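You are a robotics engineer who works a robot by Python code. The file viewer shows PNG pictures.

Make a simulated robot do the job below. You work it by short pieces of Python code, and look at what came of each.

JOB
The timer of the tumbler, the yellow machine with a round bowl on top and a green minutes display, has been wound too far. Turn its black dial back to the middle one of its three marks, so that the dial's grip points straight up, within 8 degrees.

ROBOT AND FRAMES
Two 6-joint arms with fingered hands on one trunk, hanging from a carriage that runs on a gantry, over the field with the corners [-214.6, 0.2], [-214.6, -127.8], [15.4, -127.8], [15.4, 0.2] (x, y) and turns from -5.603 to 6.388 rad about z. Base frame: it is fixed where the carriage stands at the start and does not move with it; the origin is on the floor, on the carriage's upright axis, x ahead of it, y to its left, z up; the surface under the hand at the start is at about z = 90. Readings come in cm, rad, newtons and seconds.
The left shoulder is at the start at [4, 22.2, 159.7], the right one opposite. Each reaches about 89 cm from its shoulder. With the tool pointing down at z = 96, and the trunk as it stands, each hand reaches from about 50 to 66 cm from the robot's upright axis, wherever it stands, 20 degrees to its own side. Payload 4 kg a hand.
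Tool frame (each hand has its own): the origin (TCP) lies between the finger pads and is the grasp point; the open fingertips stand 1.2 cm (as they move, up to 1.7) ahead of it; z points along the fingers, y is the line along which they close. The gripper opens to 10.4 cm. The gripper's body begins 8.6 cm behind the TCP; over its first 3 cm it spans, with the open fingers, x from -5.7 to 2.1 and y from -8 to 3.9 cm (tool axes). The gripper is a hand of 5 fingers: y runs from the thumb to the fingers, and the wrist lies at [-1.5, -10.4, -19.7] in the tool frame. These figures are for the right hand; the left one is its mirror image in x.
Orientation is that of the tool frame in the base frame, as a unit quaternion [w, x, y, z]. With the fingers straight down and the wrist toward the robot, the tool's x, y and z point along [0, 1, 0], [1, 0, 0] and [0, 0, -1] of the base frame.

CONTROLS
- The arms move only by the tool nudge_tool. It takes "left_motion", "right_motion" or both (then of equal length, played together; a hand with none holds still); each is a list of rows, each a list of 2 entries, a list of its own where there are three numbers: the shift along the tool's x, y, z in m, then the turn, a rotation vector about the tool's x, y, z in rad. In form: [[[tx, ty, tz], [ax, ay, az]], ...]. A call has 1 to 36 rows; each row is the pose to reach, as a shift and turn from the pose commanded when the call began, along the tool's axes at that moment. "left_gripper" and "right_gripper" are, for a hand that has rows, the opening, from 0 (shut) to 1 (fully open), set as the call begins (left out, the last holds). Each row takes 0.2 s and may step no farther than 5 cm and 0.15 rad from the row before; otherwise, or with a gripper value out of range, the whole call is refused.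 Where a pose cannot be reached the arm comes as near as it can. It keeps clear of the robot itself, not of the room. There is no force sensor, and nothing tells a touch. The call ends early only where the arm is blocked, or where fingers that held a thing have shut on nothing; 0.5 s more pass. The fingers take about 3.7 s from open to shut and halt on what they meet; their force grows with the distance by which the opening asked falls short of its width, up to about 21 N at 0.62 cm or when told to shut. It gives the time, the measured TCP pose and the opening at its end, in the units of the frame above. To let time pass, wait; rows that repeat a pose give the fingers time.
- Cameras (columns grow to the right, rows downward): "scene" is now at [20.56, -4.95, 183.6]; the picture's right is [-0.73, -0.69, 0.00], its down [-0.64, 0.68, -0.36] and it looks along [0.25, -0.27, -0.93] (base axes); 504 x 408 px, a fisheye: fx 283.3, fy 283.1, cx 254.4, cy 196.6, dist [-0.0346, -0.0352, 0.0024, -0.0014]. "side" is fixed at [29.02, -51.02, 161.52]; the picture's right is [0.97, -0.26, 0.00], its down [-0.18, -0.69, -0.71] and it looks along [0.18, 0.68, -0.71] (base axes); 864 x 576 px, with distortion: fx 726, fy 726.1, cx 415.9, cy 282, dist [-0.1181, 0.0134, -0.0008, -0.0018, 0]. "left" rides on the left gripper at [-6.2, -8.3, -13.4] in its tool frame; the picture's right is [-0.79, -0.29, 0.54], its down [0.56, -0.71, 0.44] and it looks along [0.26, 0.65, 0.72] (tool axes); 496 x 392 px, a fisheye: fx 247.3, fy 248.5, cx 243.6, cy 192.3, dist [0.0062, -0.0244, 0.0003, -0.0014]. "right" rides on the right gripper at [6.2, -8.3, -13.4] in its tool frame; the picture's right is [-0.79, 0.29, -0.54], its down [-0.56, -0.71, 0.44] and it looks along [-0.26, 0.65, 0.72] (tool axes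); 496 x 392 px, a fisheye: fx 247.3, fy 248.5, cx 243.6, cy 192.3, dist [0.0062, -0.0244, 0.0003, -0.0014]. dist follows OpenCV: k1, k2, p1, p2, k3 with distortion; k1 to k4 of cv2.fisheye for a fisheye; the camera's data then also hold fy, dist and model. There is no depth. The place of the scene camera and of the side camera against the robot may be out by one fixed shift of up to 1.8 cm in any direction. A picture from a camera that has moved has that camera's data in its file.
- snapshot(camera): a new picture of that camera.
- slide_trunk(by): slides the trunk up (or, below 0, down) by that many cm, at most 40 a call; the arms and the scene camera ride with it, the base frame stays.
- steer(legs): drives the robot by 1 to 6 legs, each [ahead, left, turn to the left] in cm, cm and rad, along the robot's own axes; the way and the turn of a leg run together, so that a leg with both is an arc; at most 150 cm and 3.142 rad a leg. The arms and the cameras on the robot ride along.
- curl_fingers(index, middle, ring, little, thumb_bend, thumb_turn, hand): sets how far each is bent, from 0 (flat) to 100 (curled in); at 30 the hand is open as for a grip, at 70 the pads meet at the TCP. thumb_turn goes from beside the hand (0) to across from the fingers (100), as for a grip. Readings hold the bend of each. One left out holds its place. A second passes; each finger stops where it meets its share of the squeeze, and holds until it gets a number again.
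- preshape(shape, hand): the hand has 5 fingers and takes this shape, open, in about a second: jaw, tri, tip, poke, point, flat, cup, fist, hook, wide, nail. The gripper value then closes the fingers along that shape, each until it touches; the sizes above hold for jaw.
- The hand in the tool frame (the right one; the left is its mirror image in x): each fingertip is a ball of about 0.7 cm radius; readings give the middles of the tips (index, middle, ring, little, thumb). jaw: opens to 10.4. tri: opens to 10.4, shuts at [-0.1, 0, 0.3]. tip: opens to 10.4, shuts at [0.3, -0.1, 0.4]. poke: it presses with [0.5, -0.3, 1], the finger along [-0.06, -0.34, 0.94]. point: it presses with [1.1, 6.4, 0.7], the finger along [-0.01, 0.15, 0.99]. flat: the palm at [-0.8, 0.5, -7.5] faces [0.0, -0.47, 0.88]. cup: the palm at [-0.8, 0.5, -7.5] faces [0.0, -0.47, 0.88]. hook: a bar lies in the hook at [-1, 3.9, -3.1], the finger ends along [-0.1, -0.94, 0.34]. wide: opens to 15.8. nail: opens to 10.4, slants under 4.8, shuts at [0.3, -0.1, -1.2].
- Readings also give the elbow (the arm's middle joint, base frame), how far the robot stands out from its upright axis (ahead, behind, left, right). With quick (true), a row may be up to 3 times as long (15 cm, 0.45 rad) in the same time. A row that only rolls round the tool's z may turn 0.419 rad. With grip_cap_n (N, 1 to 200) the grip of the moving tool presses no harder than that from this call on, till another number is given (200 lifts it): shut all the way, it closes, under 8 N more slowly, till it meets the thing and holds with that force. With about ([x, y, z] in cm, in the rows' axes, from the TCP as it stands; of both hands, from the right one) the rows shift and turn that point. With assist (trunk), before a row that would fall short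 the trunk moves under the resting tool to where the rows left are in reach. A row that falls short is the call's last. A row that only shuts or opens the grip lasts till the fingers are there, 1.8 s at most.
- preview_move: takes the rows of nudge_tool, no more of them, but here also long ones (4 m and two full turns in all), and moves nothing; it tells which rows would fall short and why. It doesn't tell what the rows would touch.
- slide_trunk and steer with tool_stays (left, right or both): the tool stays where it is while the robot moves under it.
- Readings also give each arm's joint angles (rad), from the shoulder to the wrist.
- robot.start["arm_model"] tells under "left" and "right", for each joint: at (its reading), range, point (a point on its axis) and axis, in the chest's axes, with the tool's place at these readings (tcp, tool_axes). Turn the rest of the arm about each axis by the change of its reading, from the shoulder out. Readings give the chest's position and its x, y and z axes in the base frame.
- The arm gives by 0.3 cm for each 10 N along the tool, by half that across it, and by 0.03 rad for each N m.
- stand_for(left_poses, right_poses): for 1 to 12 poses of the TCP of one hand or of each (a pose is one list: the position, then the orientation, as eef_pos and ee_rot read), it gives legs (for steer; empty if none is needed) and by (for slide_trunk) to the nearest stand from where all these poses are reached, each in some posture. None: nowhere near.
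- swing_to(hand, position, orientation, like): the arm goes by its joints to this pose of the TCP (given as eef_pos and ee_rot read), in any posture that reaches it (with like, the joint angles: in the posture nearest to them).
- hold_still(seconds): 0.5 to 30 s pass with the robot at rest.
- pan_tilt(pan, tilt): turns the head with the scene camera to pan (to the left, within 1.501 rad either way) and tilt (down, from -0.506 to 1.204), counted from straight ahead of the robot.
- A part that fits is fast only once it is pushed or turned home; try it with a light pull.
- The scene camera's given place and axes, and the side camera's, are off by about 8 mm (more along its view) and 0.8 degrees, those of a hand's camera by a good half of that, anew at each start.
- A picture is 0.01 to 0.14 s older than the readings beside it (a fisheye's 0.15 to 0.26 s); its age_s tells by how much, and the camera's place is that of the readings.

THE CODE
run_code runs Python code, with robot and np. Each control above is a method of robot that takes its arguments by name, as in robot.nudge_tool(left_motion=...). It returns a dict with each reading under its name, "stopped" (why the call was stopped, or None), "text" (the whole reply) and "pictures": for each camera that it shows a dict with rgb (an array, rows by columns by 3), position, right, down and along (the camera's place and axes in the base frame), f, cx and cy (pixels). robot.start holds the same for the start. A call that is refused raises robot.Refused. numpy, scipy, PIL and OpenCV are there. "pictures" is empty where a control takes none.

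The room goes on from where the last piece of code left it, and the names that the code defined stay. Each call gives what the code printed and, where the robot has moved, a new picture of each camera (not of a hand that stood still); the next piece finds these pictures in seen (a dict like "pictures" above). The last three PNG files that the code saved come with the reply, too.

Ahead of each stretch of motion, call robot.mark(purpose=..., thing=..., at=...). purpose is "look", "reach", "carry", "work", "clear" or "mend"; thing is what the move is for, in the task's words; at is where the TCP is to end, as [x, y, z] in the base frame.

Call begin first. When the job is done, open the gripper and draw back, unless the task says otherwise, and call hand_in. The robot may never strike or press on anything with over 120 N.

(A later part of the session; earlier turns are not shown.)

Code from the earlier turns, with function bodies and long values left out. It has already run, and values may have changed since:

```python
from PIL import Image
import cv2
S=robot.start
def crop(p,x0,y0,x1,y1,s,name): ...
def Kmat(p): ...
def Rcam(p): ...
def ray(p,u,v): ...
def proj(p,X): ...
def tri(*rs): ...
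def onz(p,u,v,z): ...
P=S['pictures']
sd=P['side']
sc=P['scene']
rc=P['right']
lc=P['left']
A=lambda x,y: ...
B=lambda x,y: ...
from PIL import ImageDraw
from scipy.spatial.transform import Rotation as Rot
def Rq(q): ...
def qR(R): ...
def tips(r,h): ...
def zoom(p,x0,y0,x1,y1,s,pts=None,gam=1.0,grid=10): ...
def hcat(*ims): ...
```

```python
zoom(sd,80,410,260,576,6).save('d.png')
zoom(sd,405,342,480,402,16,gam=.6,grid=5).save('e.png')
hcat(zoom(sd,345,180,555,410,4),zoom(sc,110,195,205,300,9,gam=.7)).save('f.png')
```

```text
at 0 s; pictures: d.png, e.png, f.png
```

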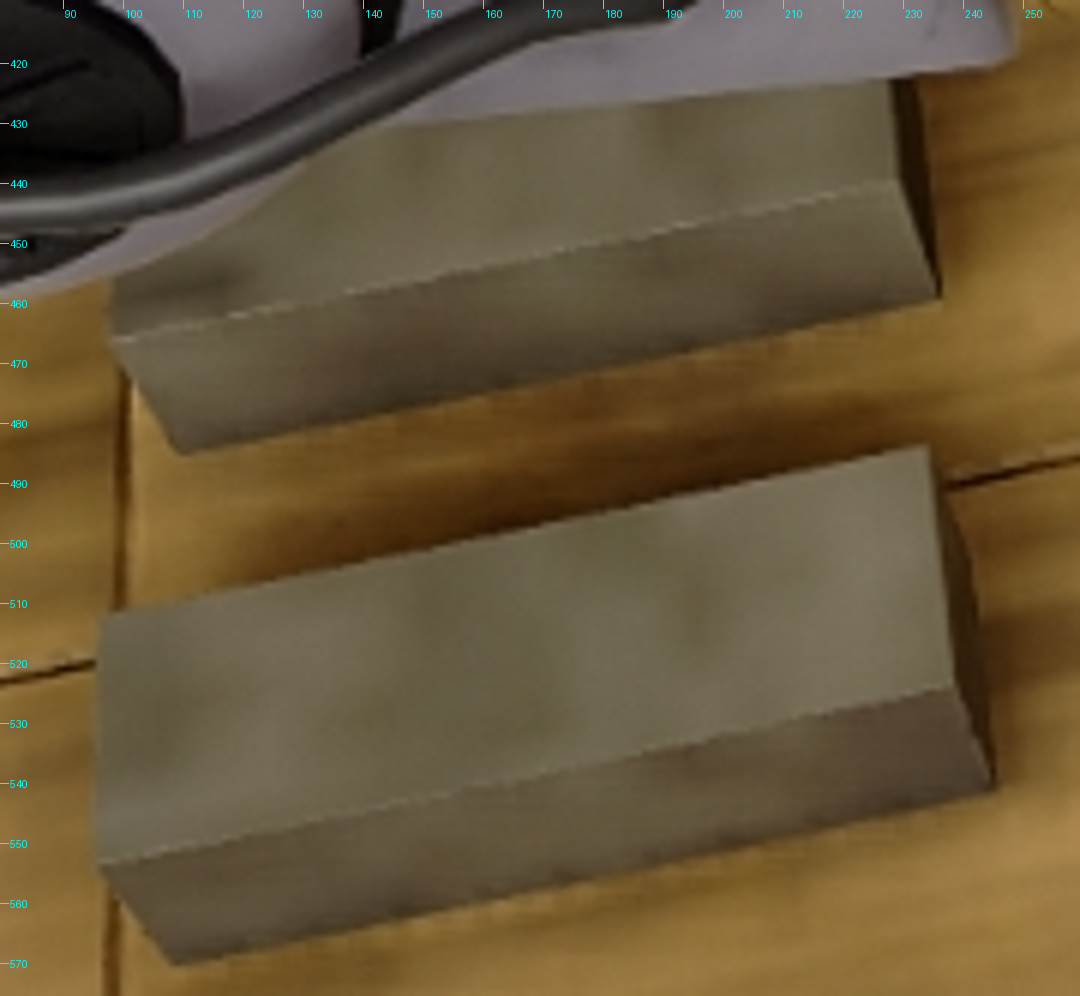

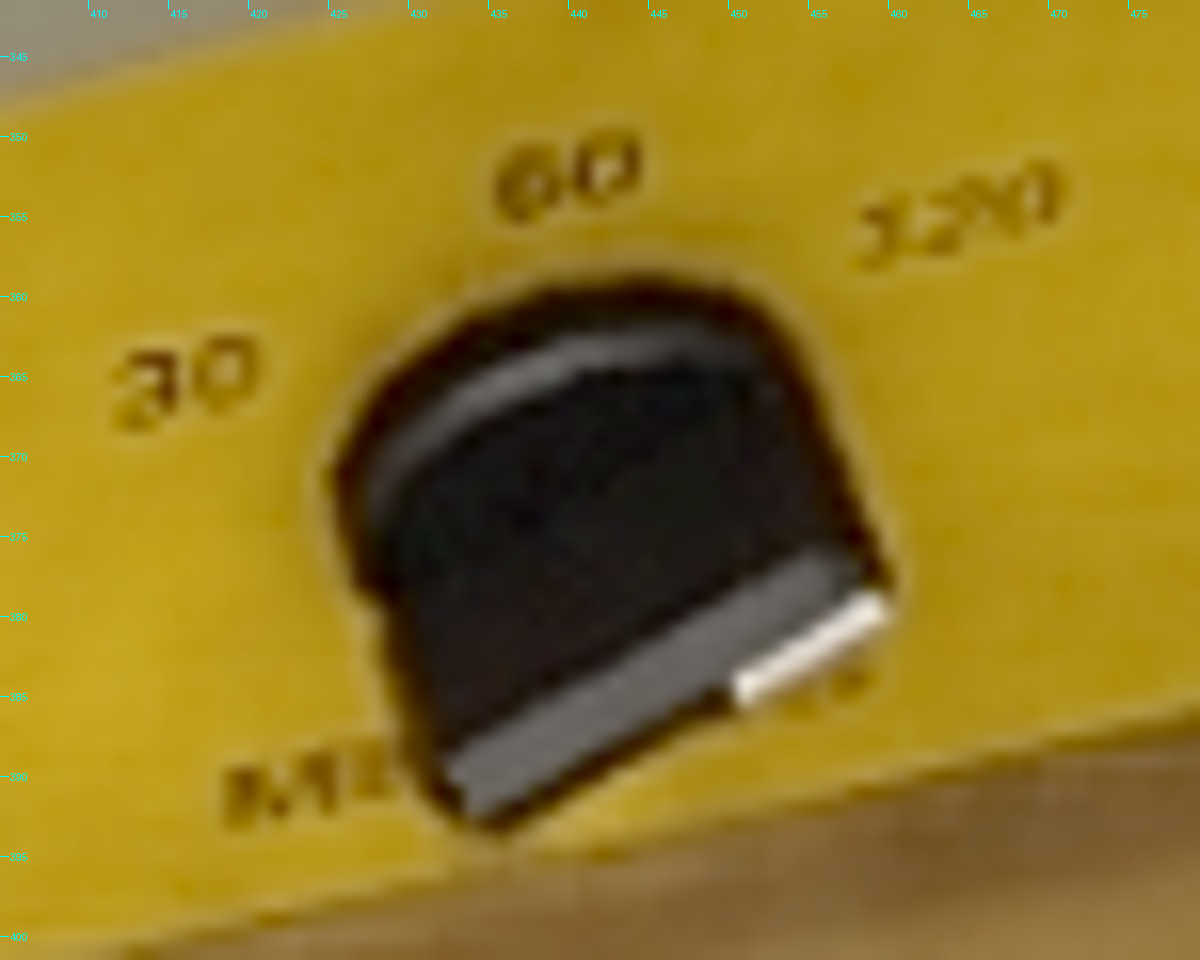

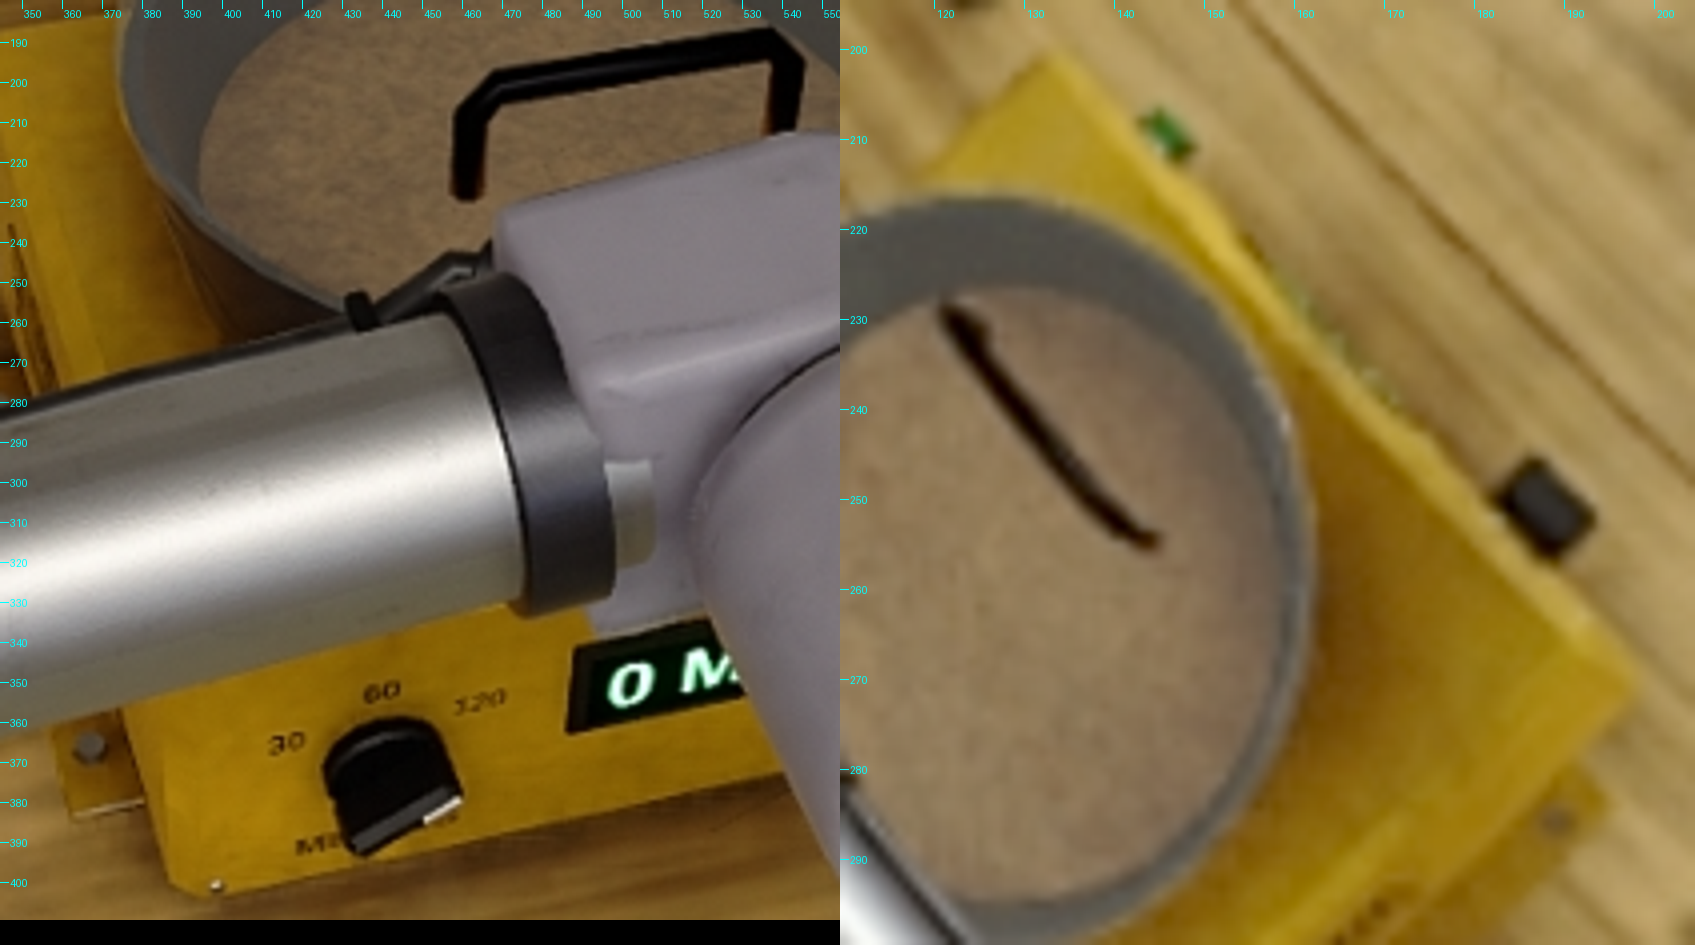

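```python
from scipy.optimize import least_squares
views={'sd':('side',sd),'sc':('scene',sc),'rc':('right',rc),'lc':('left',lc)}
obs={
'b1':dict(sd=(711.2,310.5),rc=(131.3,73),lc=(356.7,104.3)),
'b2':dict(sd=(740.7,351.5),rc=(162,93.5),lc=(384.3,85)),
'b3':dict(sd=(773.3,397.2),rc=(195.7,116),lc=(408,68)),
'w1':dict(sd=(803.3,319),rc=(179.7,63.8),lc=(339,70)),
'w2':dict(sd=(845.5,308.5),sc=(106.7,151.5),rc=(195,54.5),lc=(321.7,59.5)),
'w3':dict(sc=(132,128.8),rc=(244,89.5),lc=(362.7,33.8)),
'w4':dict(rc=(233.5,103),lc=(382,42.5),sc=(139.8,137.5)),
'T_y1':dict(sd=(704.5,288.5),sc=(106,194),rc=(115,63.5),lc=(320.7,126)),
'T_y2':dict(sd=(843,282.5),rc=(180,44),sc=(91.5,156.5)),
'g1':dict(sd=(96,512),sc=(290.5,320.3)),'g2':dict(sd=(234.3,483.5),sc=(257.5,290.5)),
'g3':dict(sd=(238.3,524),sc=(267,280.5)),'g4':dict(sd=(95.7,553.5),sc=(300,309.7)),
'g5':dict(sd=(98,466.3),sc=(278,332.7)),'g6':dict(sd=(229,439.5),sc=(245.3,303)),
'T_cr':dict(sd=(99,519.5),sc=(287.5,324.7)),'bolt':dict(sd=(367,366),sc=(189,285.5)),
'F_r1':dict(rc=(267,221.5),lc=(404.5,33.3),sc=(202.5,111.3)),'F_r2':dict(rc=(257,231.3),lc=(408.8,44.7),sc=(207.3,122)),
'tipc':dict(sd=(457.5,376.5),sc=(186.7,245.3)),'tailc':dict(sd=(433,391),sc=(193.5,252.3)),
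'green':dict(sc=(147,208.7),rc=(72.5,116.5)),
}
tl=tips(S,'left');tr=tips(S,'right')
known=[('sd',tl[0],(561,122.5)),('sd',tl[4],(466,130.5)),('sd',tl[2],(547.7,102.5)),('sd',tl[3],(539,81)),('sd',tr[4],(593,470)),('sd',tr[3],(752.5,479.5)),('sd',tr[2],(734.5,466)),
('rc',tr[0],(247.5,178)),('rc',tr[1],(267,192)),('rc',tr[2],(287.5,204)),('lc',tl[0],(237,175)),('lc',tl[1],(217,190))]
cams=['side','scene','right','left']
def corr(p,c):
    q=dict(p);R0=Rcam(p);R=R0@Rot.from_rotvec(c[3:]).as_matrix()
    q['position']=np.array(p['position'])+R0@c[:3];q['right'],q['down'],q['along']=R.T;return q
def BA(verbose=True):
    names=list(obs)
    X0=np.array([tri(*[ray(views[v][1],*uv) for v,uv in obs[n].items()])[0] for n in names])
    def res(x):
        C={c:x[6*i:6*i+6] for i,c in enumerate(cams)};zt=x[24];X=x[25:].reshape(-1,3)
        V={v:corr(p,C[c]) for v,(c,p) in views.items()};r=[]
        for n,Xn in zip(names,X):
            for v,uv in obs[n].items(): r+=list((proj(V[v],Xn)[0]-uv)/.7)
            if n[:2]=='T_': r.append((Xn[2]-zt)/.05)
            if n[:2]=='F_': r.append(Xn[2]/.2)
        for v,Xk,uv in known: r+=list((proj(V[v],Xk)[0]-uv)/1.3)
        for c in cams:
            s=(1.3,.012) if c in('side','scene') else (.45,.007)
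            r+=list(C[c][:3]/s[0])+list(C[c][3:]/s[1])
        r.append((zt-90)/.6)
        return np.array(r)
    o=least_squares(res,np.r_[np.zeros(24),90,X0.ravel()],loss='soft_l1')
    C={c:o.x[6*i:6*i+6] for i,c in enumerate(cams)};X=dict(zip(names,o.x[25:].reshape(-1,3)))
    if verbose:
        print('rms',np.sqrt(np.mean(o.fun**2)),'max',abs(o.fun).max(),'table',o.x[24])
        for c in cams: print(c,C[c].round(3))
        for n in names: print(n,X[n].round(2))
    return C,X
np.set_printoptions(suppress=True,precision=3)
C,X=BA()
sdc=corr(sd,C['side']);scc=corr(sc,C['scene']);rcc=corr(rc,C['right']);lcc=corr(lc,C['left'])
def ony(p,u,v,y):
    o,d=ray(p,u,v); return (o+d*(y-o[1])/d[1]).round(2)
for uv in [(399,403.5),(538,372.5)]: print(onz(sdc,*uv,90),onz(sdc,*uv,91))
for uv in [(80,134),(0,226)]: print(onz(rcc,*uv,90),onz(rcc,*uv,91))
for uv in [(256,124),(182,283)]: print('edge',onz(rcc,*uv,90))
```

```text
rms 8.452205222231024 max 76.82043608990952 table 90.4245956417724
side [ 0.22   1.324  1.409  0.006 -0.002 -0.001]
scene [ 1.494  0.87   2.61   0.011  0.015 -0.012]
right [ 0.047  0.144 -0.003  0.013  0.009  0.001]
left [-0.59  -0.189 -0.146 -0.006  0.018  0.002]
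b1 [80.39 -1.83 94.29]
b2 [80.31 -8.79 94.39]
b3 [ 80.3  -15.78  94.5 ]
w1 [91.71 -5.95 93.91]
w2 [98.59 -5.92 93.89]
w3 [ 98.51 -19.57  94.03]
w4 [ 91.74 -19.56  93.83]
T_y1 [84.75  5.02 90.42]
T_y2 [105.38   0.9   90.42]
g1 [  7.05 -10.96  94.6 ]
g2 [ 20.88 -10.99  94.71]
g3 [ 20.79 -15.28  94.26]
g4 [  7.06 -15.35  94.4 ]
g5 [ 7.11 -5.6  94.59]
g6 [20.82 -5.67 94.81]
T_cr [ 5.98 -9.36 90.43]
bolt [37.34  3.07 91.41]
F_r1 [151.77 -86.81  -0.  ]
F_r2 [139.95 -81.73  -0.  ]
tipc [45.74 -5.58 97.41]
tailc [43.03 -5.61 95.78]
green [64.41 -4.   96.98]
[39.97 -2.23 90.  ] [39.82 -2.93 91.  ]
[57.37 -2.12 90.  ] [56.97 -2.82 91.  ]
[67.48 -2.99 90.  ] [66.86 -3.51 91.  ]
[49.58 -3.   90.  ] [49.55 -3.53 91.  ]
edge [ 96.61 -26.63  90.  ]
edge [ 57.82 -26.84  90.  ]
at 0 s; pictures: none, as the robot has not moved
```

```python
def resid():
    for n in obs:
        print(n,{v:(proj(corr(views[v][1],C[views[v][0]]),X[n])[0]-uv).round(1).tolist() for v,uv in obs[n].items()})
resid()
for n in('F_r1','F_r2'): obs[n].pop('lc')
C,X=BA();resid()
sdc=corr(sd,C['side']);scc=corr(sc,C['scene']);rcc=corr(rc,C['right']);lcc=corr(lc,C['left'])
for uv in [(399,403.5),(538,372.5)]: print(onz(sdc,*uv,90),onz(sdc,*uv,92))
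for uv in [(80,134),(0,226)]: print(onz(rcc,*uv,90),onz(rcc,*uv,92))
```

```text
b1 {'sd': [0.0, 0.5], 'rc': [-0.3, -0.8], 'lc': [-0.0, -0.0]}
b2 {'sd': [-0.0, 0.3], 'rc': [-0.2, -0.4], 'lc': [-0.0, -0.1]}
b3 {'sd': [0.2, -0.2], 'rc': [-0.2, 0.5], 'lc': [0.0, -0.1]}
w1 {'sd': [-0.4, -0.0], 'rc': [0.7, 0.6], 'lc': [-0.7, -0.3]}
w2 {'sd': [-0.3, -0.0], 'sc': [0.3, -0.5], 'rc': [0.1, 0.7], 'lc': [-0.8, -0.3]}
w3 {'sc': [0.1, 0.3], 'rc': [-0.2, 0.3], 'lc': [-0.3, -0.7]}
w4 {'rc': [0.2, -0.1], 'lc': [-0.3, -0.1], 'sc': [0.8, 0.7]}
T_y1 {'sd': [0.2, 0.3], 'sc': [0.5, 0.7], 'rc': [-0.3, -1.0], 'lc': [0.0, -0.1]}
T_y2 {'sd': [0.1, -0.3], 'rc': [0.1, 0.6], 'sc': [0.3, 0.4]}
g1 {'sd': [0.0, -0.0], 'sc': [0.0, 0.0]}
g2 {'sd': [-0.1, 0.0], 'sc': [-0.2, -0.1]}
g3 {'sd': [0.1, -0.0], 'sc': [0.2, 0.1]}
g4 {'sd': [0.1, -0.0], 'sc': [0.2, 0.1]}
g5 {'sd': [0.1, -0.0], 'sc': [0.2, 0.1]}
g6 {'sd': [-0.1, 0.0], 'sc': [-0.2, -0.1]}
T_cr {'sd': [0.2, 0.1], 'sc': [0.2, 0.7]}
bolt {'sd': [-0.1, 0.0], 'sc': [-0.2, -0.2]}
F_r1 {'rc': [0.2, -0.6], 'lc': [6.4, 53.2], 'sc': [-0.5, -0.8]}
F_r2 {'rc': [0.3, -0.6], 'lc': [9.5, 53.8], 'sc': [-0.6, -0.4]}
tipc {'sd': [-0.2, 0.1], 'sc': [-0.5, -0.4]}
tailc {'sd': [-0.1, 0.1], 'sc': [-0.3, -0.3]}
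green {'sc': [-0.1, -0.2], 'rc': [-0.1, 0.0]}
rms 0.3603788170348722 max 1.808128909951531 table 89.92184246376321
side [-0.187  0.826  1.077  0.     0.002  0.   ]
scene [ 0.915 -0.156  1.602 -0.002  0.022 -0.007]
right [ 0.177 -0.132 -0.217  0.001  0.002  0.01 ]
left [-0.158 -0.067 -0.029 -0.003  0.001  0.003]
b1 [80.83 -1.63 93.91]
b2 [80.8  -8.62 93.94]
b3 [ 80.83 -15.67  93.97]
w1 [92.36 -5.81 93.44]
w2 [99.31 -5.82 93.43]
w3 [ 99.62 -19.75  93.14]
w4 [ 92.69 -19.68  93.01]
T_y1 [85.33  5.3  89.92]
T_y2 [106.11   0.99  89.92]
g1 [  6.53 -10.41  93.96]
g2 [ 20.59 -10.55  94.16]
g3 [ 20.49 -14.92  93.75]
g4 [  6.54 -14.89  93.82]
g5 [ 6.59 -4.93 93.85]
g6 [20.55 -5.12 94.18]
T_cr [ 5.52 -8.92 89.92]
bolt [37.37  3.71 90.63]
F_r1 [148.26 -86.     0.  ]
F_r2 [136.78 -81.01  -0.  ]
tipc [45.81 -5.24 96.99]
tailc [43.07 -5.23 95.29]
green [64.52 -3.75 97.06]
b1 {'sd': [0.1, 0.2], 'rc': [-0.2, -0.3], 'lc': [0.1, 0.0]}
b2 {'sd': [-0.0, 0.2], 'rc': [-0.1, -0.3], 'lc': [0.0, -0.1]}
b3 {'sd': [0.2, -0.1], 'rc': [-0.3, 0.1], 'lc': [0.1, -0.1]}
w1 {'sd': [-0.3, -0.1], 'rc': [0.6, 0.4], 'lc': [-0.3, -0.0]}
w2 {'sd': [-0.2, 0.0], 'sc': [-0.2, -0.7], 'rc': [0.0, 0.2], 'lc': [-0.1, -0.1]}
w3 {'sc': [-0.4, -0.3], 'rc': [-0.2, 0.1], 'lc': [0.2, -0.1]}
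w4 {'rc': [0.3, -0.3], 'lc': [-0.1, 0.3], 'sc': [0.4, 0.2]}
T_y1 {'sd': [0.4, -0.1], 'sc': [0.4, 0.7], 'rc': [-0.1, -0.4], 'lc': [0.3, 0.3]}
T_y2 {'sd': [0.0, -0.1], 'rc': [0.1, 0.3], 'sc': [0.0, 0.2]}
g1 {'sd': [-0.1, 0.0], 'sc': [-0.2, -0.1]}
g2 {'sd': [-0.1, 0.0], 'sc': [-0.2, -0.1]}
g3 {'sd': [0.1, -0.0], 'sc': [0.2, 0.1]}
g4 {'sd': [-0.0, 0.0], 'sc': [-0.1, -0.0]}
g5 {'sd': [0.0, -0.0], 'sc': [0.1, 0.0]}
g6 {'sd': [-0.0, 0.0], 'sc': [-0.0, -0.0]}
T_cr {'sd': [0.0, -0.0], 'sc': [0.1, 0.0]}
bolt {'sd': [0.0, -0.0], 'sc': [0.1, 0.1]}
F_r1 {'rc': [-0.1, -0.0], 'sc': [0.1, -0.1]}
F_r2 {'rc': [0.2, -0.0], 'sc': [-0.1, 0.2]}
tipc {'sd': [-0.1, 0.0], 'sc': [-0.1, -0.1]}
tailc {'sd': [-0.0, 0.0], 'sc': [-0.0, -0.0]}
green {'sc': [-0.0, -0.0], 'rc': [-0.0, 0.0]}
[39.88 -2.24 90.  ] [39.57 -3.62 92.  ]
[57.36 -2.2  90.  ] [56.55 -3.58 92.  ]
[67.53 -2.71 90.  ] [66.31 -3.76 92.  ]
[49.5  -2.44 90.  ] [49.45 -3.5  92.  ]
at 0 s; pictures: none, as the robot has not moved
```

```python
for n,uv in dict(m30=(416.3,365.3),m60=(440,352.5),m120=(464.5,355),mtxt=(418.5,391.5),mtxt2=(459,383.5),top=(441,359),left=(425.3,372)).items(): print(n,ony(sdc,*uv,-2.4))
for n,uv in dict(w0=(450.5,384.8),w1=(459.7,379.2),c0=(432.3,389.5),c1=(456,375.5),c2=(434,393),c3=(458,378)).items(): print(n,ony(sdc,*uv,-5.3))
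AM=S['arm_model']
def fk(h,q,full=False):
    m=AM[h];R=np.eye(3);t=np.zeros(3);pts=[]
    for i in range(7):
        p=np.array(m['point'][i]);a=np.array(m['axis'][i]);pts.append(R@p+t)
        Ri=Rot.from_rotvec(a*(q[i]-m['at'][i])).as_matrix()
        t=R@(p-Ri@p)+t;R=R@Ri
    out=(R@np.array(m['tcp'])+t,R@np.array(m['tool_axes']).T)
    return out+(np.array(pts),) if full else out
idx=[0,1,3,4,5,6]
def Rz(a): return Rot.from_rotvec([0,0,a]).as_matrix()
def ik(h,p,R,st,q0):
    c=np.array([st[0],st[1],st[3]]);Rc=Rz(st[2]);pl=Rc.T@(p-c);Rl=Rc.T@R
    rg=np.array(AM[h]['range'])[idx]
    def f(x):
        q=np.zeros(7);q[idx]=x;a,b=fk(h,q);return np.r_[a-pl,20*Rot.from_matrix(b@Rl.T).as_rotvec()]
    o=least_squares(f,np.clip(np.array(q0)[idx],rg[:,0]+1e-3,rg[:,1]-1e-3),bounds=(rg[:,0],rg[:,1]),max_nfev=60)
    q=np.zeros(7);q[idx]=o.x;return q,np.linalg.norm(o.fun)
def Rg(ang,tilt):
    t=np.radians(tilt);z=np.array([0,np.cos(t),-np.sin(t)]);y=np.array([1.,0,0]);x=np.cross(y,z)
    return Rot.from_rotvec([0,np.radians(ang),0]).as_matrix()@np.c_[x,y,z]
D=np.array([44.5,-4.4,96.])
q0=S['right_joint angles']
print(fk('right',q0))
for tilt in(25,40):
    print(tilt,robot.stand_for(right_poses=[list(map(float,D))+qR(Rg(a,tilt)) for a in(60,30,0,-10)]+[list(map(float,D+[0,-7,1]))+qR(Rg(a,tilt)) for a in(60,0)]))
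    for st in[(0,0,0,159.8),(15,-15,0,159.8),(15,-15,0,150),(10,-30,0.3,150),(15,-40,0.6,150),(15,-50,0.8,145),(5,-20,0,145)]:
        q=q0
        for a in(60,0):
            q,e=ik('right',D,Rg(a,tilt),st,q);print(st,a,q.round(2),round(e,2))
```

```text
m30 [41.92 -2.4  96.74]
m60 [44.62 -2.4  98.13]
m120 [47.52 -2.4  96.77]
mtxt [42.2  -2.4  91.77]
mtxt2 [47.12 -2.4  91.61]
top [44.77 -2.4  96.94]
left [42.97 -2.4  95.19]
w0 [45.04 -5.3  95.82]
w1 [46.07 -5.3  96.48]
c0 [42.96 -5.3  95.69]
c1 [45.61 -5.3  97.3 ]
c2 [43.17 -5.3  94.97]
c3 [45.86 -5.3  96.77]
(array([ 57.065, -24.766, -52.5  ]), array([[-0.,  1.,  0.],
       [ 1.,  0., -0.],
       [-0.,  0., -1.]]))
25 {'stopped': None, 'text': 'legs: []\nby: -20.0', 'legs': [], 'by': -20.0, 'pictures': {}}
(0, 0, 0, 159.8) 60 [ 0.46 -0.06  0.    0.61  0.83 -1.19  0.56] 0.0
(0, 0, 0, 159.8) 0 [ 0.13  0.01  0.    0.93  1.58 -0.82 -0.65] 0.0
(15, -15, 0, 159.8) 60 [-0.06 -0.39  0.    1.19  0.46 -1.17  0.69] 0.0
(15, -15, 0, 159.8) 0 [-0.27 -0.3   0.    1.25  1.35 -0.72 -0.75] 0.0
(15, -15, 0, 150) 60 [-0.14 -0.4   0.    1.54  0.53 -1.48  0.77] 3.25
(15, -15, 0, 150) 0 [-0.43 -0.4   0.    1.67  1.09 -0.9  -0.48] 1.68
(10, -30, 0.3, 150) 60 [ 0.08 -0.4   0.    1.25  0.56 -1.18  0.97] 4.14
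(10, -30, 0.3, 150) 0 [-0.18 -0.4   0.    1.31  1.48 -0.54 -0.74] 3.87
(15, -40, 0.6, 150) 60 [ 0.06 -0.4   0.    1.28  0.55 -0.98  1.14] 4.72
(15, -40, 0.6, 150) 0 [-0.14 -0.4   0.    1.14  2.48 -0.3  -1.67] 2.85
(15, -50, 0.8, 145) 60 [ 0.2  -0.4   0.    1.27  0.42 -0.96  1.43] 4.92
(15, -50, 0.8, 145) 0 [-0.02 -0.4   0.    1.21  2.86 -0.05 -1.97] 2.24
(5, -20, 0, 145) 60 [ 0.21 -0.4   0.    1.23  0.59 -1.47  0.89] 5.04
(5, -20, 0, 145) 0 [-0.12 -0.4   0.    1.46  1.09 -0.91 -0.37] 4.8
40 {'stopped': None, 'text': 'legs: []\nby: -30.0', 'legs': [], 'by': -30.0, 'pictures': {}}
(0, 0, 0, 159.8) 60 [ 0.66 -0.1   0.    0.29  0.64 -1.16  0.43] 0.25
(0, 0, 0, 159.8) 0 [ 0.01 -0.1   0.    1.23  1.02 -0.72 -0.35] 0.0
(15, -15, 0, 159.8) 60 [ 0.07 -0.4   0.    1.05  0.32 -1.28  0.63] 1.16
(15, -15, 0, 159.8) 0 [-0.33 -0.4   0.    1.38  0.97 -0.64 -0.65] 1.26
(15, -15, 0, 150) 60 [-0.01 -0.4   0.    1.41  0.42 -1.61  0.69] 4.61
(15, -15, 0, 150) 0 [-0.43 -0.4   0.    1.7   0.96 -0.9  -0.51] 5.14
(10, -30, 0.3, 150) 60 [ 0.23 -0.4   0.    1.11  0.45 -1.34  0.94] 4.43
(10, -30, 0.3, 150) 0 [-0.17 -0.4   0.    1.31  1.35 -0.5  -0.76] 7.53
(15, -40, 0.6, 150) 60 [ 0.18 -0.4   0.    1.19  0.41 -1.19  1.15] 4.32
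(15, -40, 0.6, 150) 0 [-0.12 -0.4   0.    1.13  2.86 -0.1  -2.2 ] 5.24
(15, -50, 0.8, 145) 60 [ 0.32 -0.4   0.    1.19  0.32 -1.18  1.42] 3.7
(15, -50, 0.8, 145) 0 [ 0.01 -0.4   0.    1.31  2.86  0.26 -2.1 ] 4.42
(5, -20, 0, 145) 60 [ 0.39 -0.4   0.    1.02  0.5  -1.57  0.8 ] 5.85
(5, -20, 0, 145) 0 [-0.1  -0.4   0.    1.49  0.93 -0.95 -0.35] 8.11
at 0 s; pictures: scene, side
```

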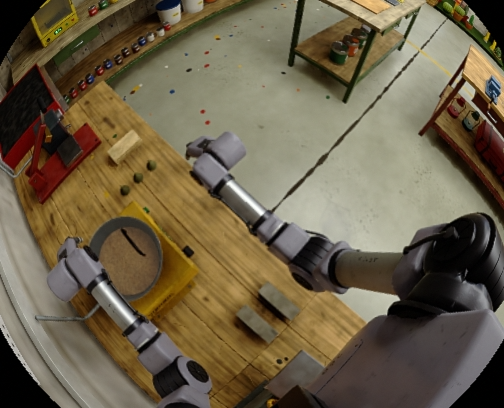

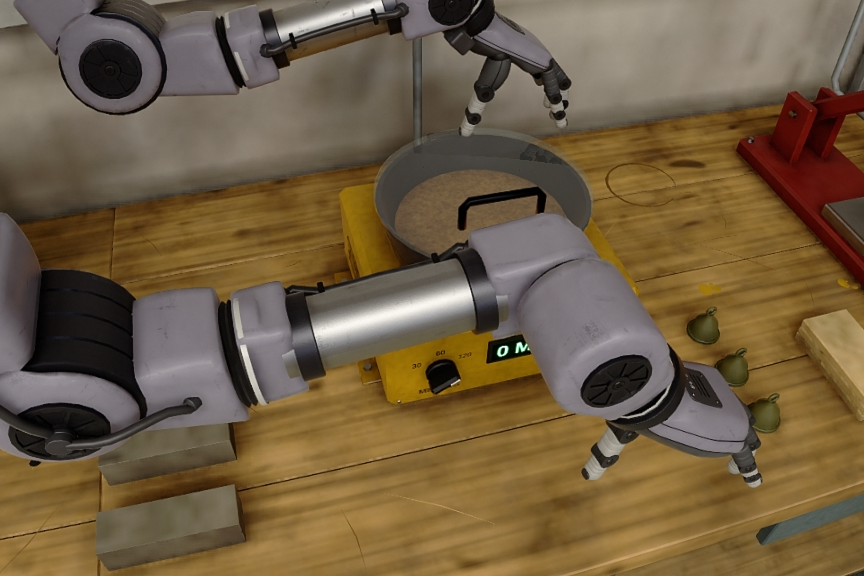

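```python
from scipy.spatial.transform import Slerp
cur=dict(p=np.array(S['right_eef_pos']),R=Rq(S['right_ee_rot']))
def rows(poses):
    return [[(cur['R'].T@(p-cur['p'])/100).tolist(),Rot.from_matrix(cur['R'].T@R).as_rotvec().tolist()] for p,R in poses]
def ease(n):
    u=np.arange(1,n+1)/n;return 3*u**2-2*u**3
def line(p,R,n):
    sl=Slerp([0,1],Rot.from_matrix([cur['R'],R]));return [(cur['p']+s*(p-cur['p']),sl(s).as_matrix()) for s in ease(n)]
def go(poses,**k):
    r=robot.nudge_tool(right_motion=rows(poses),**k)
    if r['stopped'] is None: cur['p'],cur['R']=poses[-1]
    else: cur['p'],cur['R']=np.array(r['right_eef_pos']),Rq(r['right_ee_rot'])
    print('stopped',r['stopped']);print({k:r[k] for k in r if k.startswith('right') or k=='t'})
    print('err',np.array(r['right_eef_pos'])-poses[-1][0],np.degrees(Rot.from_matrix(Rq(r['right_ee_rot'])@poses[-1][1].T).as_rotvec()))
    return r
TILT=22;D=np.array([44.55,-4.9,95.8]);R1=Rg(60,TILT);pre=D-5.5*R1[:,2]
path=line(pre,R1,16)
print(pre,Rot.from_matrix(cur['R'].T@R1).magnitude())
q=q0
box=np.array([[x,y,z] for x in(-5.8,2.4) for y in(-6.8,7.4) for z in(-12.9,1.1)])
for p,R in path+[(D,Rg(a,TILT)) for a in(60,45,30,15,0,-10)]:
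    q,e=ik('right',p,R,(0,0,0,159.8),q);b=p+box@R.T
    print(p.round(1),q.round(2),round(e,2),'zmin',b[:,2].min().round(1),'ymax',b[:,1].max().round(1),'wrist',(fk('right',q,True)[2][5]+[0,0,159.8]).round(1))
print(robot.preview_move(right_motion=rows(path+[(D,Rg(a,TILT)) for a in(60,45,30,15,0,-10)]))['text'])
```

```text
[ 46.334 -10.     96.83 ] 1.5398364360508998
[ 56.9 -24.7 107.1] [ 0.25 -0.05  0.    1.4  -0.05 -1.02  0.02] 0.0 zmin 105.8 ymax -22.3 wrist [ 46.7 -26.4 126.9]
[ 56.6 -24.3 106.8] [ 0.26 -0.05  0.    1.39 -0.03 -1.05  0.05] 0.0 zmin 105.1 ymax -21.6 wrist [ 46.9 -26.4 126.8]
[ 56.1 -23.5 106.3] [ 0.27 -0.05  0.    1.38  0.   -1.09  0.09] 0.0 zmin 104.0 ymax -20.7 wrist [ 47.2 -26.4 126.6]
[ 55.4 -22.6 105.6] [ 0.28 -0.04  0.    1.36  0.05 -1.13  0.14] 0.0 zmin 102.5 ymax -19.4 wrist [ 47.6 -26.6 126.2]
[ 54.6 -21.4 104.8] [ 0.29 -0.04  0.    1.33  0.11 -1.18  0.2 ] 0.0 zmin 100.8 ymax -18.1 wrist [ 48.  -26.8 125.5]
[ 53.7 -20.2 103.9] [ 0.31 -0.03  0.    1.29  0.18 -1.22  0.27] 0.0 zmin 98.9 ymax -16.6 wrist [ 48.3 -27.1 124.5]
[ 52.7 -18.8 103. ] [ 0.32 -0.02  0.    1.25  0.27 -1.25  0.34] 0.0 zmin 97.0 ymax -15.2 wrist [ 48.6 -27.4 123.2]
[ 51.7 -17.4 102. ] [ 0.34 -0.01  0.    1.19  0.36 -1.28  0.41] 0.0 zmin 95.1 ymax -13.8 wrist [ 48.8 -27.9 121.6]
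[ 50.7 -16.1 101.1] [ 0.35  0.01  0.    1.12  0.46 -1.29  0.46] 0.0 zmin 93.4 ymax -12.5 wrist [ 48.8 -28.2 119.7]
[ 49.7 -14.7 100.1] [ 0.37  0.02  0.    1.04  0.56 -1.29  0.51] 0.0 zmin 91.8 ymax -11.3 wrist [ 48.6 -28.6 117.6]
[ 48.8 -13.5  99.2] [ 0.39  0.03  0.    0.95  0.66 -1.28  0.54] 0.0 zmin 90.5 ymax -10.4 wrist [ 48.2 -28.8 115.5]
[ 48.  -12.3  98.5] [ 0.41  0.03  0.    0.86  0.75 -1.27  0.55] 0.0 zmin 89.4 ymax -9.6 wrist [ 47.8 -28.9 113.5]
[ 47.3 -11.4  97.8] [ 0.44  0.04  0.    0.75  0.83 -1.25  0.54] 0.0 zmin 88.6 ymax -8.9 wrist [ 47.2 -28.9 111.6]
[ 46.8 -10.6  97.3] [ 0.48  0.04  0.    0.63  0.9  -1.23  0.52] 0.0 zmin 88.0 ymax -8.5 wrist [ 46.8 -28.9 110.2]
[ 46.5 -10.2  96.9] [ 0.53  0.04  0.    0.51  0.95 -1.21  0.48] 0.0 zmin 87.6 ymax -8.2 wrist [ 46.4 -28.9 109.2]
[ 46.3 -10.   96.8] [ 0.56  0.05  0.    0.44  0.97 -1.19  0.45] 0.0 zmin 87.5 ymax -8.1 wrist [ 46.3 -28.8 108.9]
[44.6 -4.9 95.8] [ 0.44 -0.04  0.    0.61  0.89 -1.17  0.55] 0.0 zmin 86.5 ymax -3.0 wrist [ 44.5 -23.7 107.8]
[44.6 -4.9 95.8] [ 0.28 -0.04  0.    0.86  0.95 -1.08  0.39] 0.0 zmin 86.5 ymax -3.0 wrist [ 41.4 -23.7 107.4]
[44.6 -4.9 95.8] [ 0.2  -0.02  0.    0.95  1.09 -0.96  0.13] 0.0 zmin 87.1 ymax -3.0 wrist [ 38.5 -23.7 106.2]
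[44.6 -4.9 95.8] [ 0.16  0.    0.    0.94  1.34 -0.86 -0.25] 0.0 zmin 88.3 ymax -3.0 wrist [ 36.  -23.7 104.3]
[44.6 -4.9 95.8] [ 0.19  0.04  0.    0.79  1.71 -0.87 -0.76] 0.0 zmin 90.0 ymax -3.0 wrist [ 34.1 -23.7 101.8]
[44.6 -4.9 95.8] [ 0.34  0.06  0.    0.41  2.01 -1.   -1.23] 0.0 zmin 88.9 ymax -3.0 wrist [ 33.2 -23.7  99.9]
every row is in reach
right fingertips at the last pose, as now bent (base frame): [[50.1, -4.2, 97.7], [50.6, -4.9, 95.8], [50.9, -6.0, 94.0], [50.7, -8.6, 92.4], [38.8, -4.7, 94.7]]
at 0 s; pictures: scene, side
```

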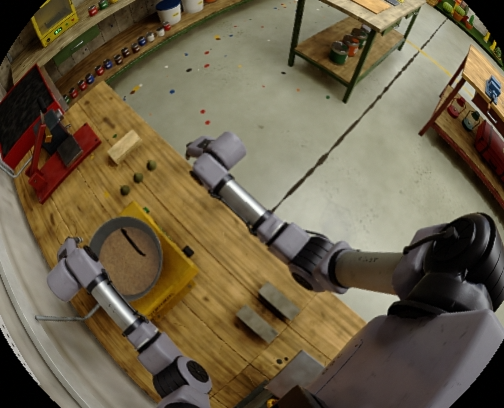

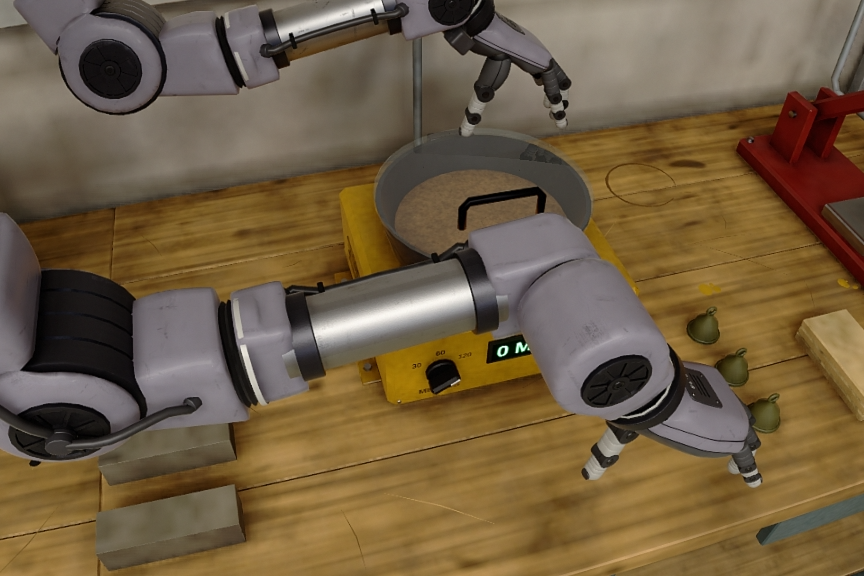

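```python
TILT=24;R1=Rg(60,TILT);pre=D-5*R1[:,2]+[-.5,0,.6]
path=line(pre,R1,16)
robot.mark(purpose='reach',thing="the tumbler's black dial",at=D.tolist())
r=robot.preshape(shape='tri',hand='right');print(r['right_bend'],r['right_fingertips'])
ft=np.array(r['right_fingertips'])
if ft[2,1]<3 and ft[3,1]<3:
    r1=go(path,right_gripper=0.34)
```

```text
[30.0, 30.0, 94.0, 92.0, 30.0, 98.0] [[1.11, 5.78, 0.25], [-0.93, 5.86, 0.38], [-2.6, -0.68, -5.25], [-4.2, -1.11, -5.62], [0.02, -5.88, 0.19]]
stopped None
{'t': 4.5, 'right_eef_pos': [45.78, -9.71, 97.35], 'right_ee_rot': [-0.63, 0.706, 0.319, 0.038], 'right_width': 3.41, 'right_shape': 'tri', 'right_bend': [57.0, 56.0, 95.0, 96.0, 57.0, 100.0], 'right_fingertips': [[0.82, 2.52, 0.39], [-1.04, 2.53, 0.48], [-2.57, -0.62, -5.47], [-4.2, -0.98, -6.22], [0.03, -2.62, 0.31]], 'right_joint angles': [0.464, 0.031, 0.0, 0.649, 0.904, -1.264, 0.552], 'right_elbow': [22.15, -23.35, 130.24], "right joints allow a turn about the tool's z of": [0.349, -0.349]}
err [-0.031 -0.242 -0.067] [ 0.052  0.064 -0.23 ]
at 5 s; pictures: scene, right, side
```

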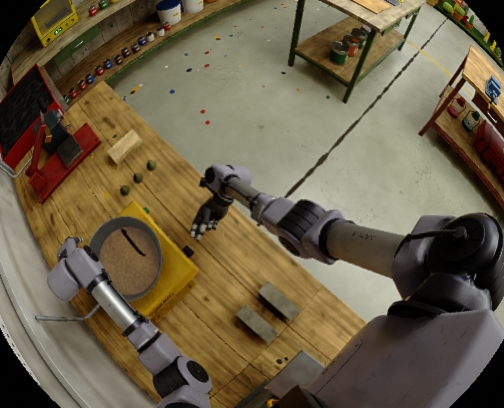

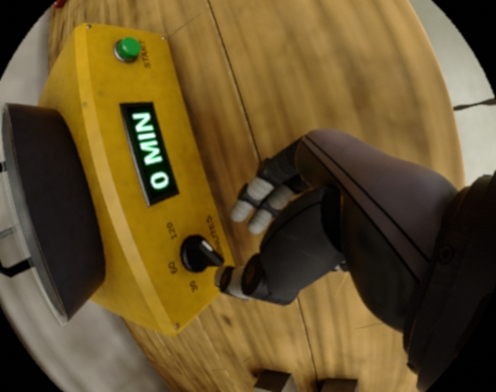

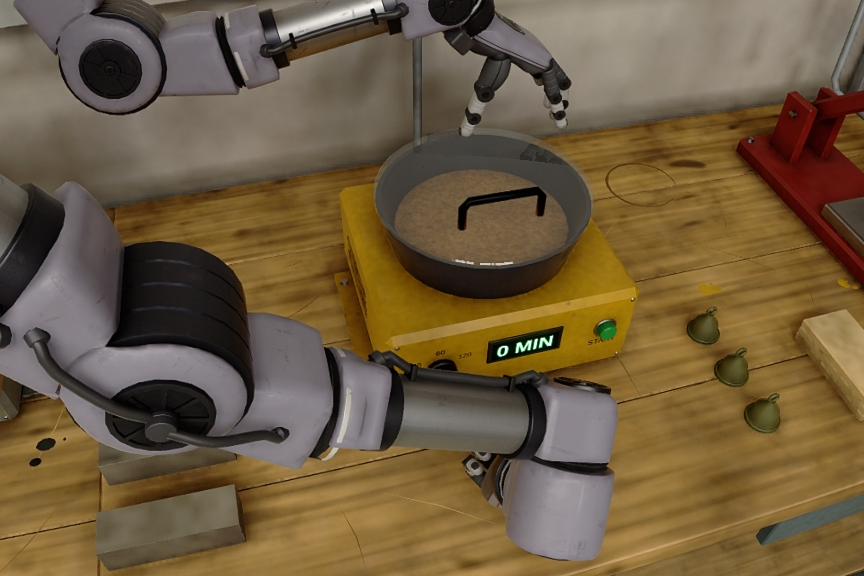

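```python
r2c=seen['right'];s2=seen['side'];c2=seen['scene']
r2cc=corr(r2c,C['right'])
zoom(r2cc,155,190,285,310,9,np.r_[proj(r2cc,tips(r1,'right')),proj(r2cc,[X['tipc'],X['tailc']])],gam=.55).save('a.png')
hcat(zoom(r2c,70,15,200,215,5),zoom(s2,475,280,645,380,6)).save('b.png')
c2c=corr(c2,C['scene'])
zoom(c2c,170,190,240,270,12,proj(c2c,tips(r1,'right')),gam=.6).save('c.png')
```

```text
at 5 s; pictures: a.png, b.png, c.png
```

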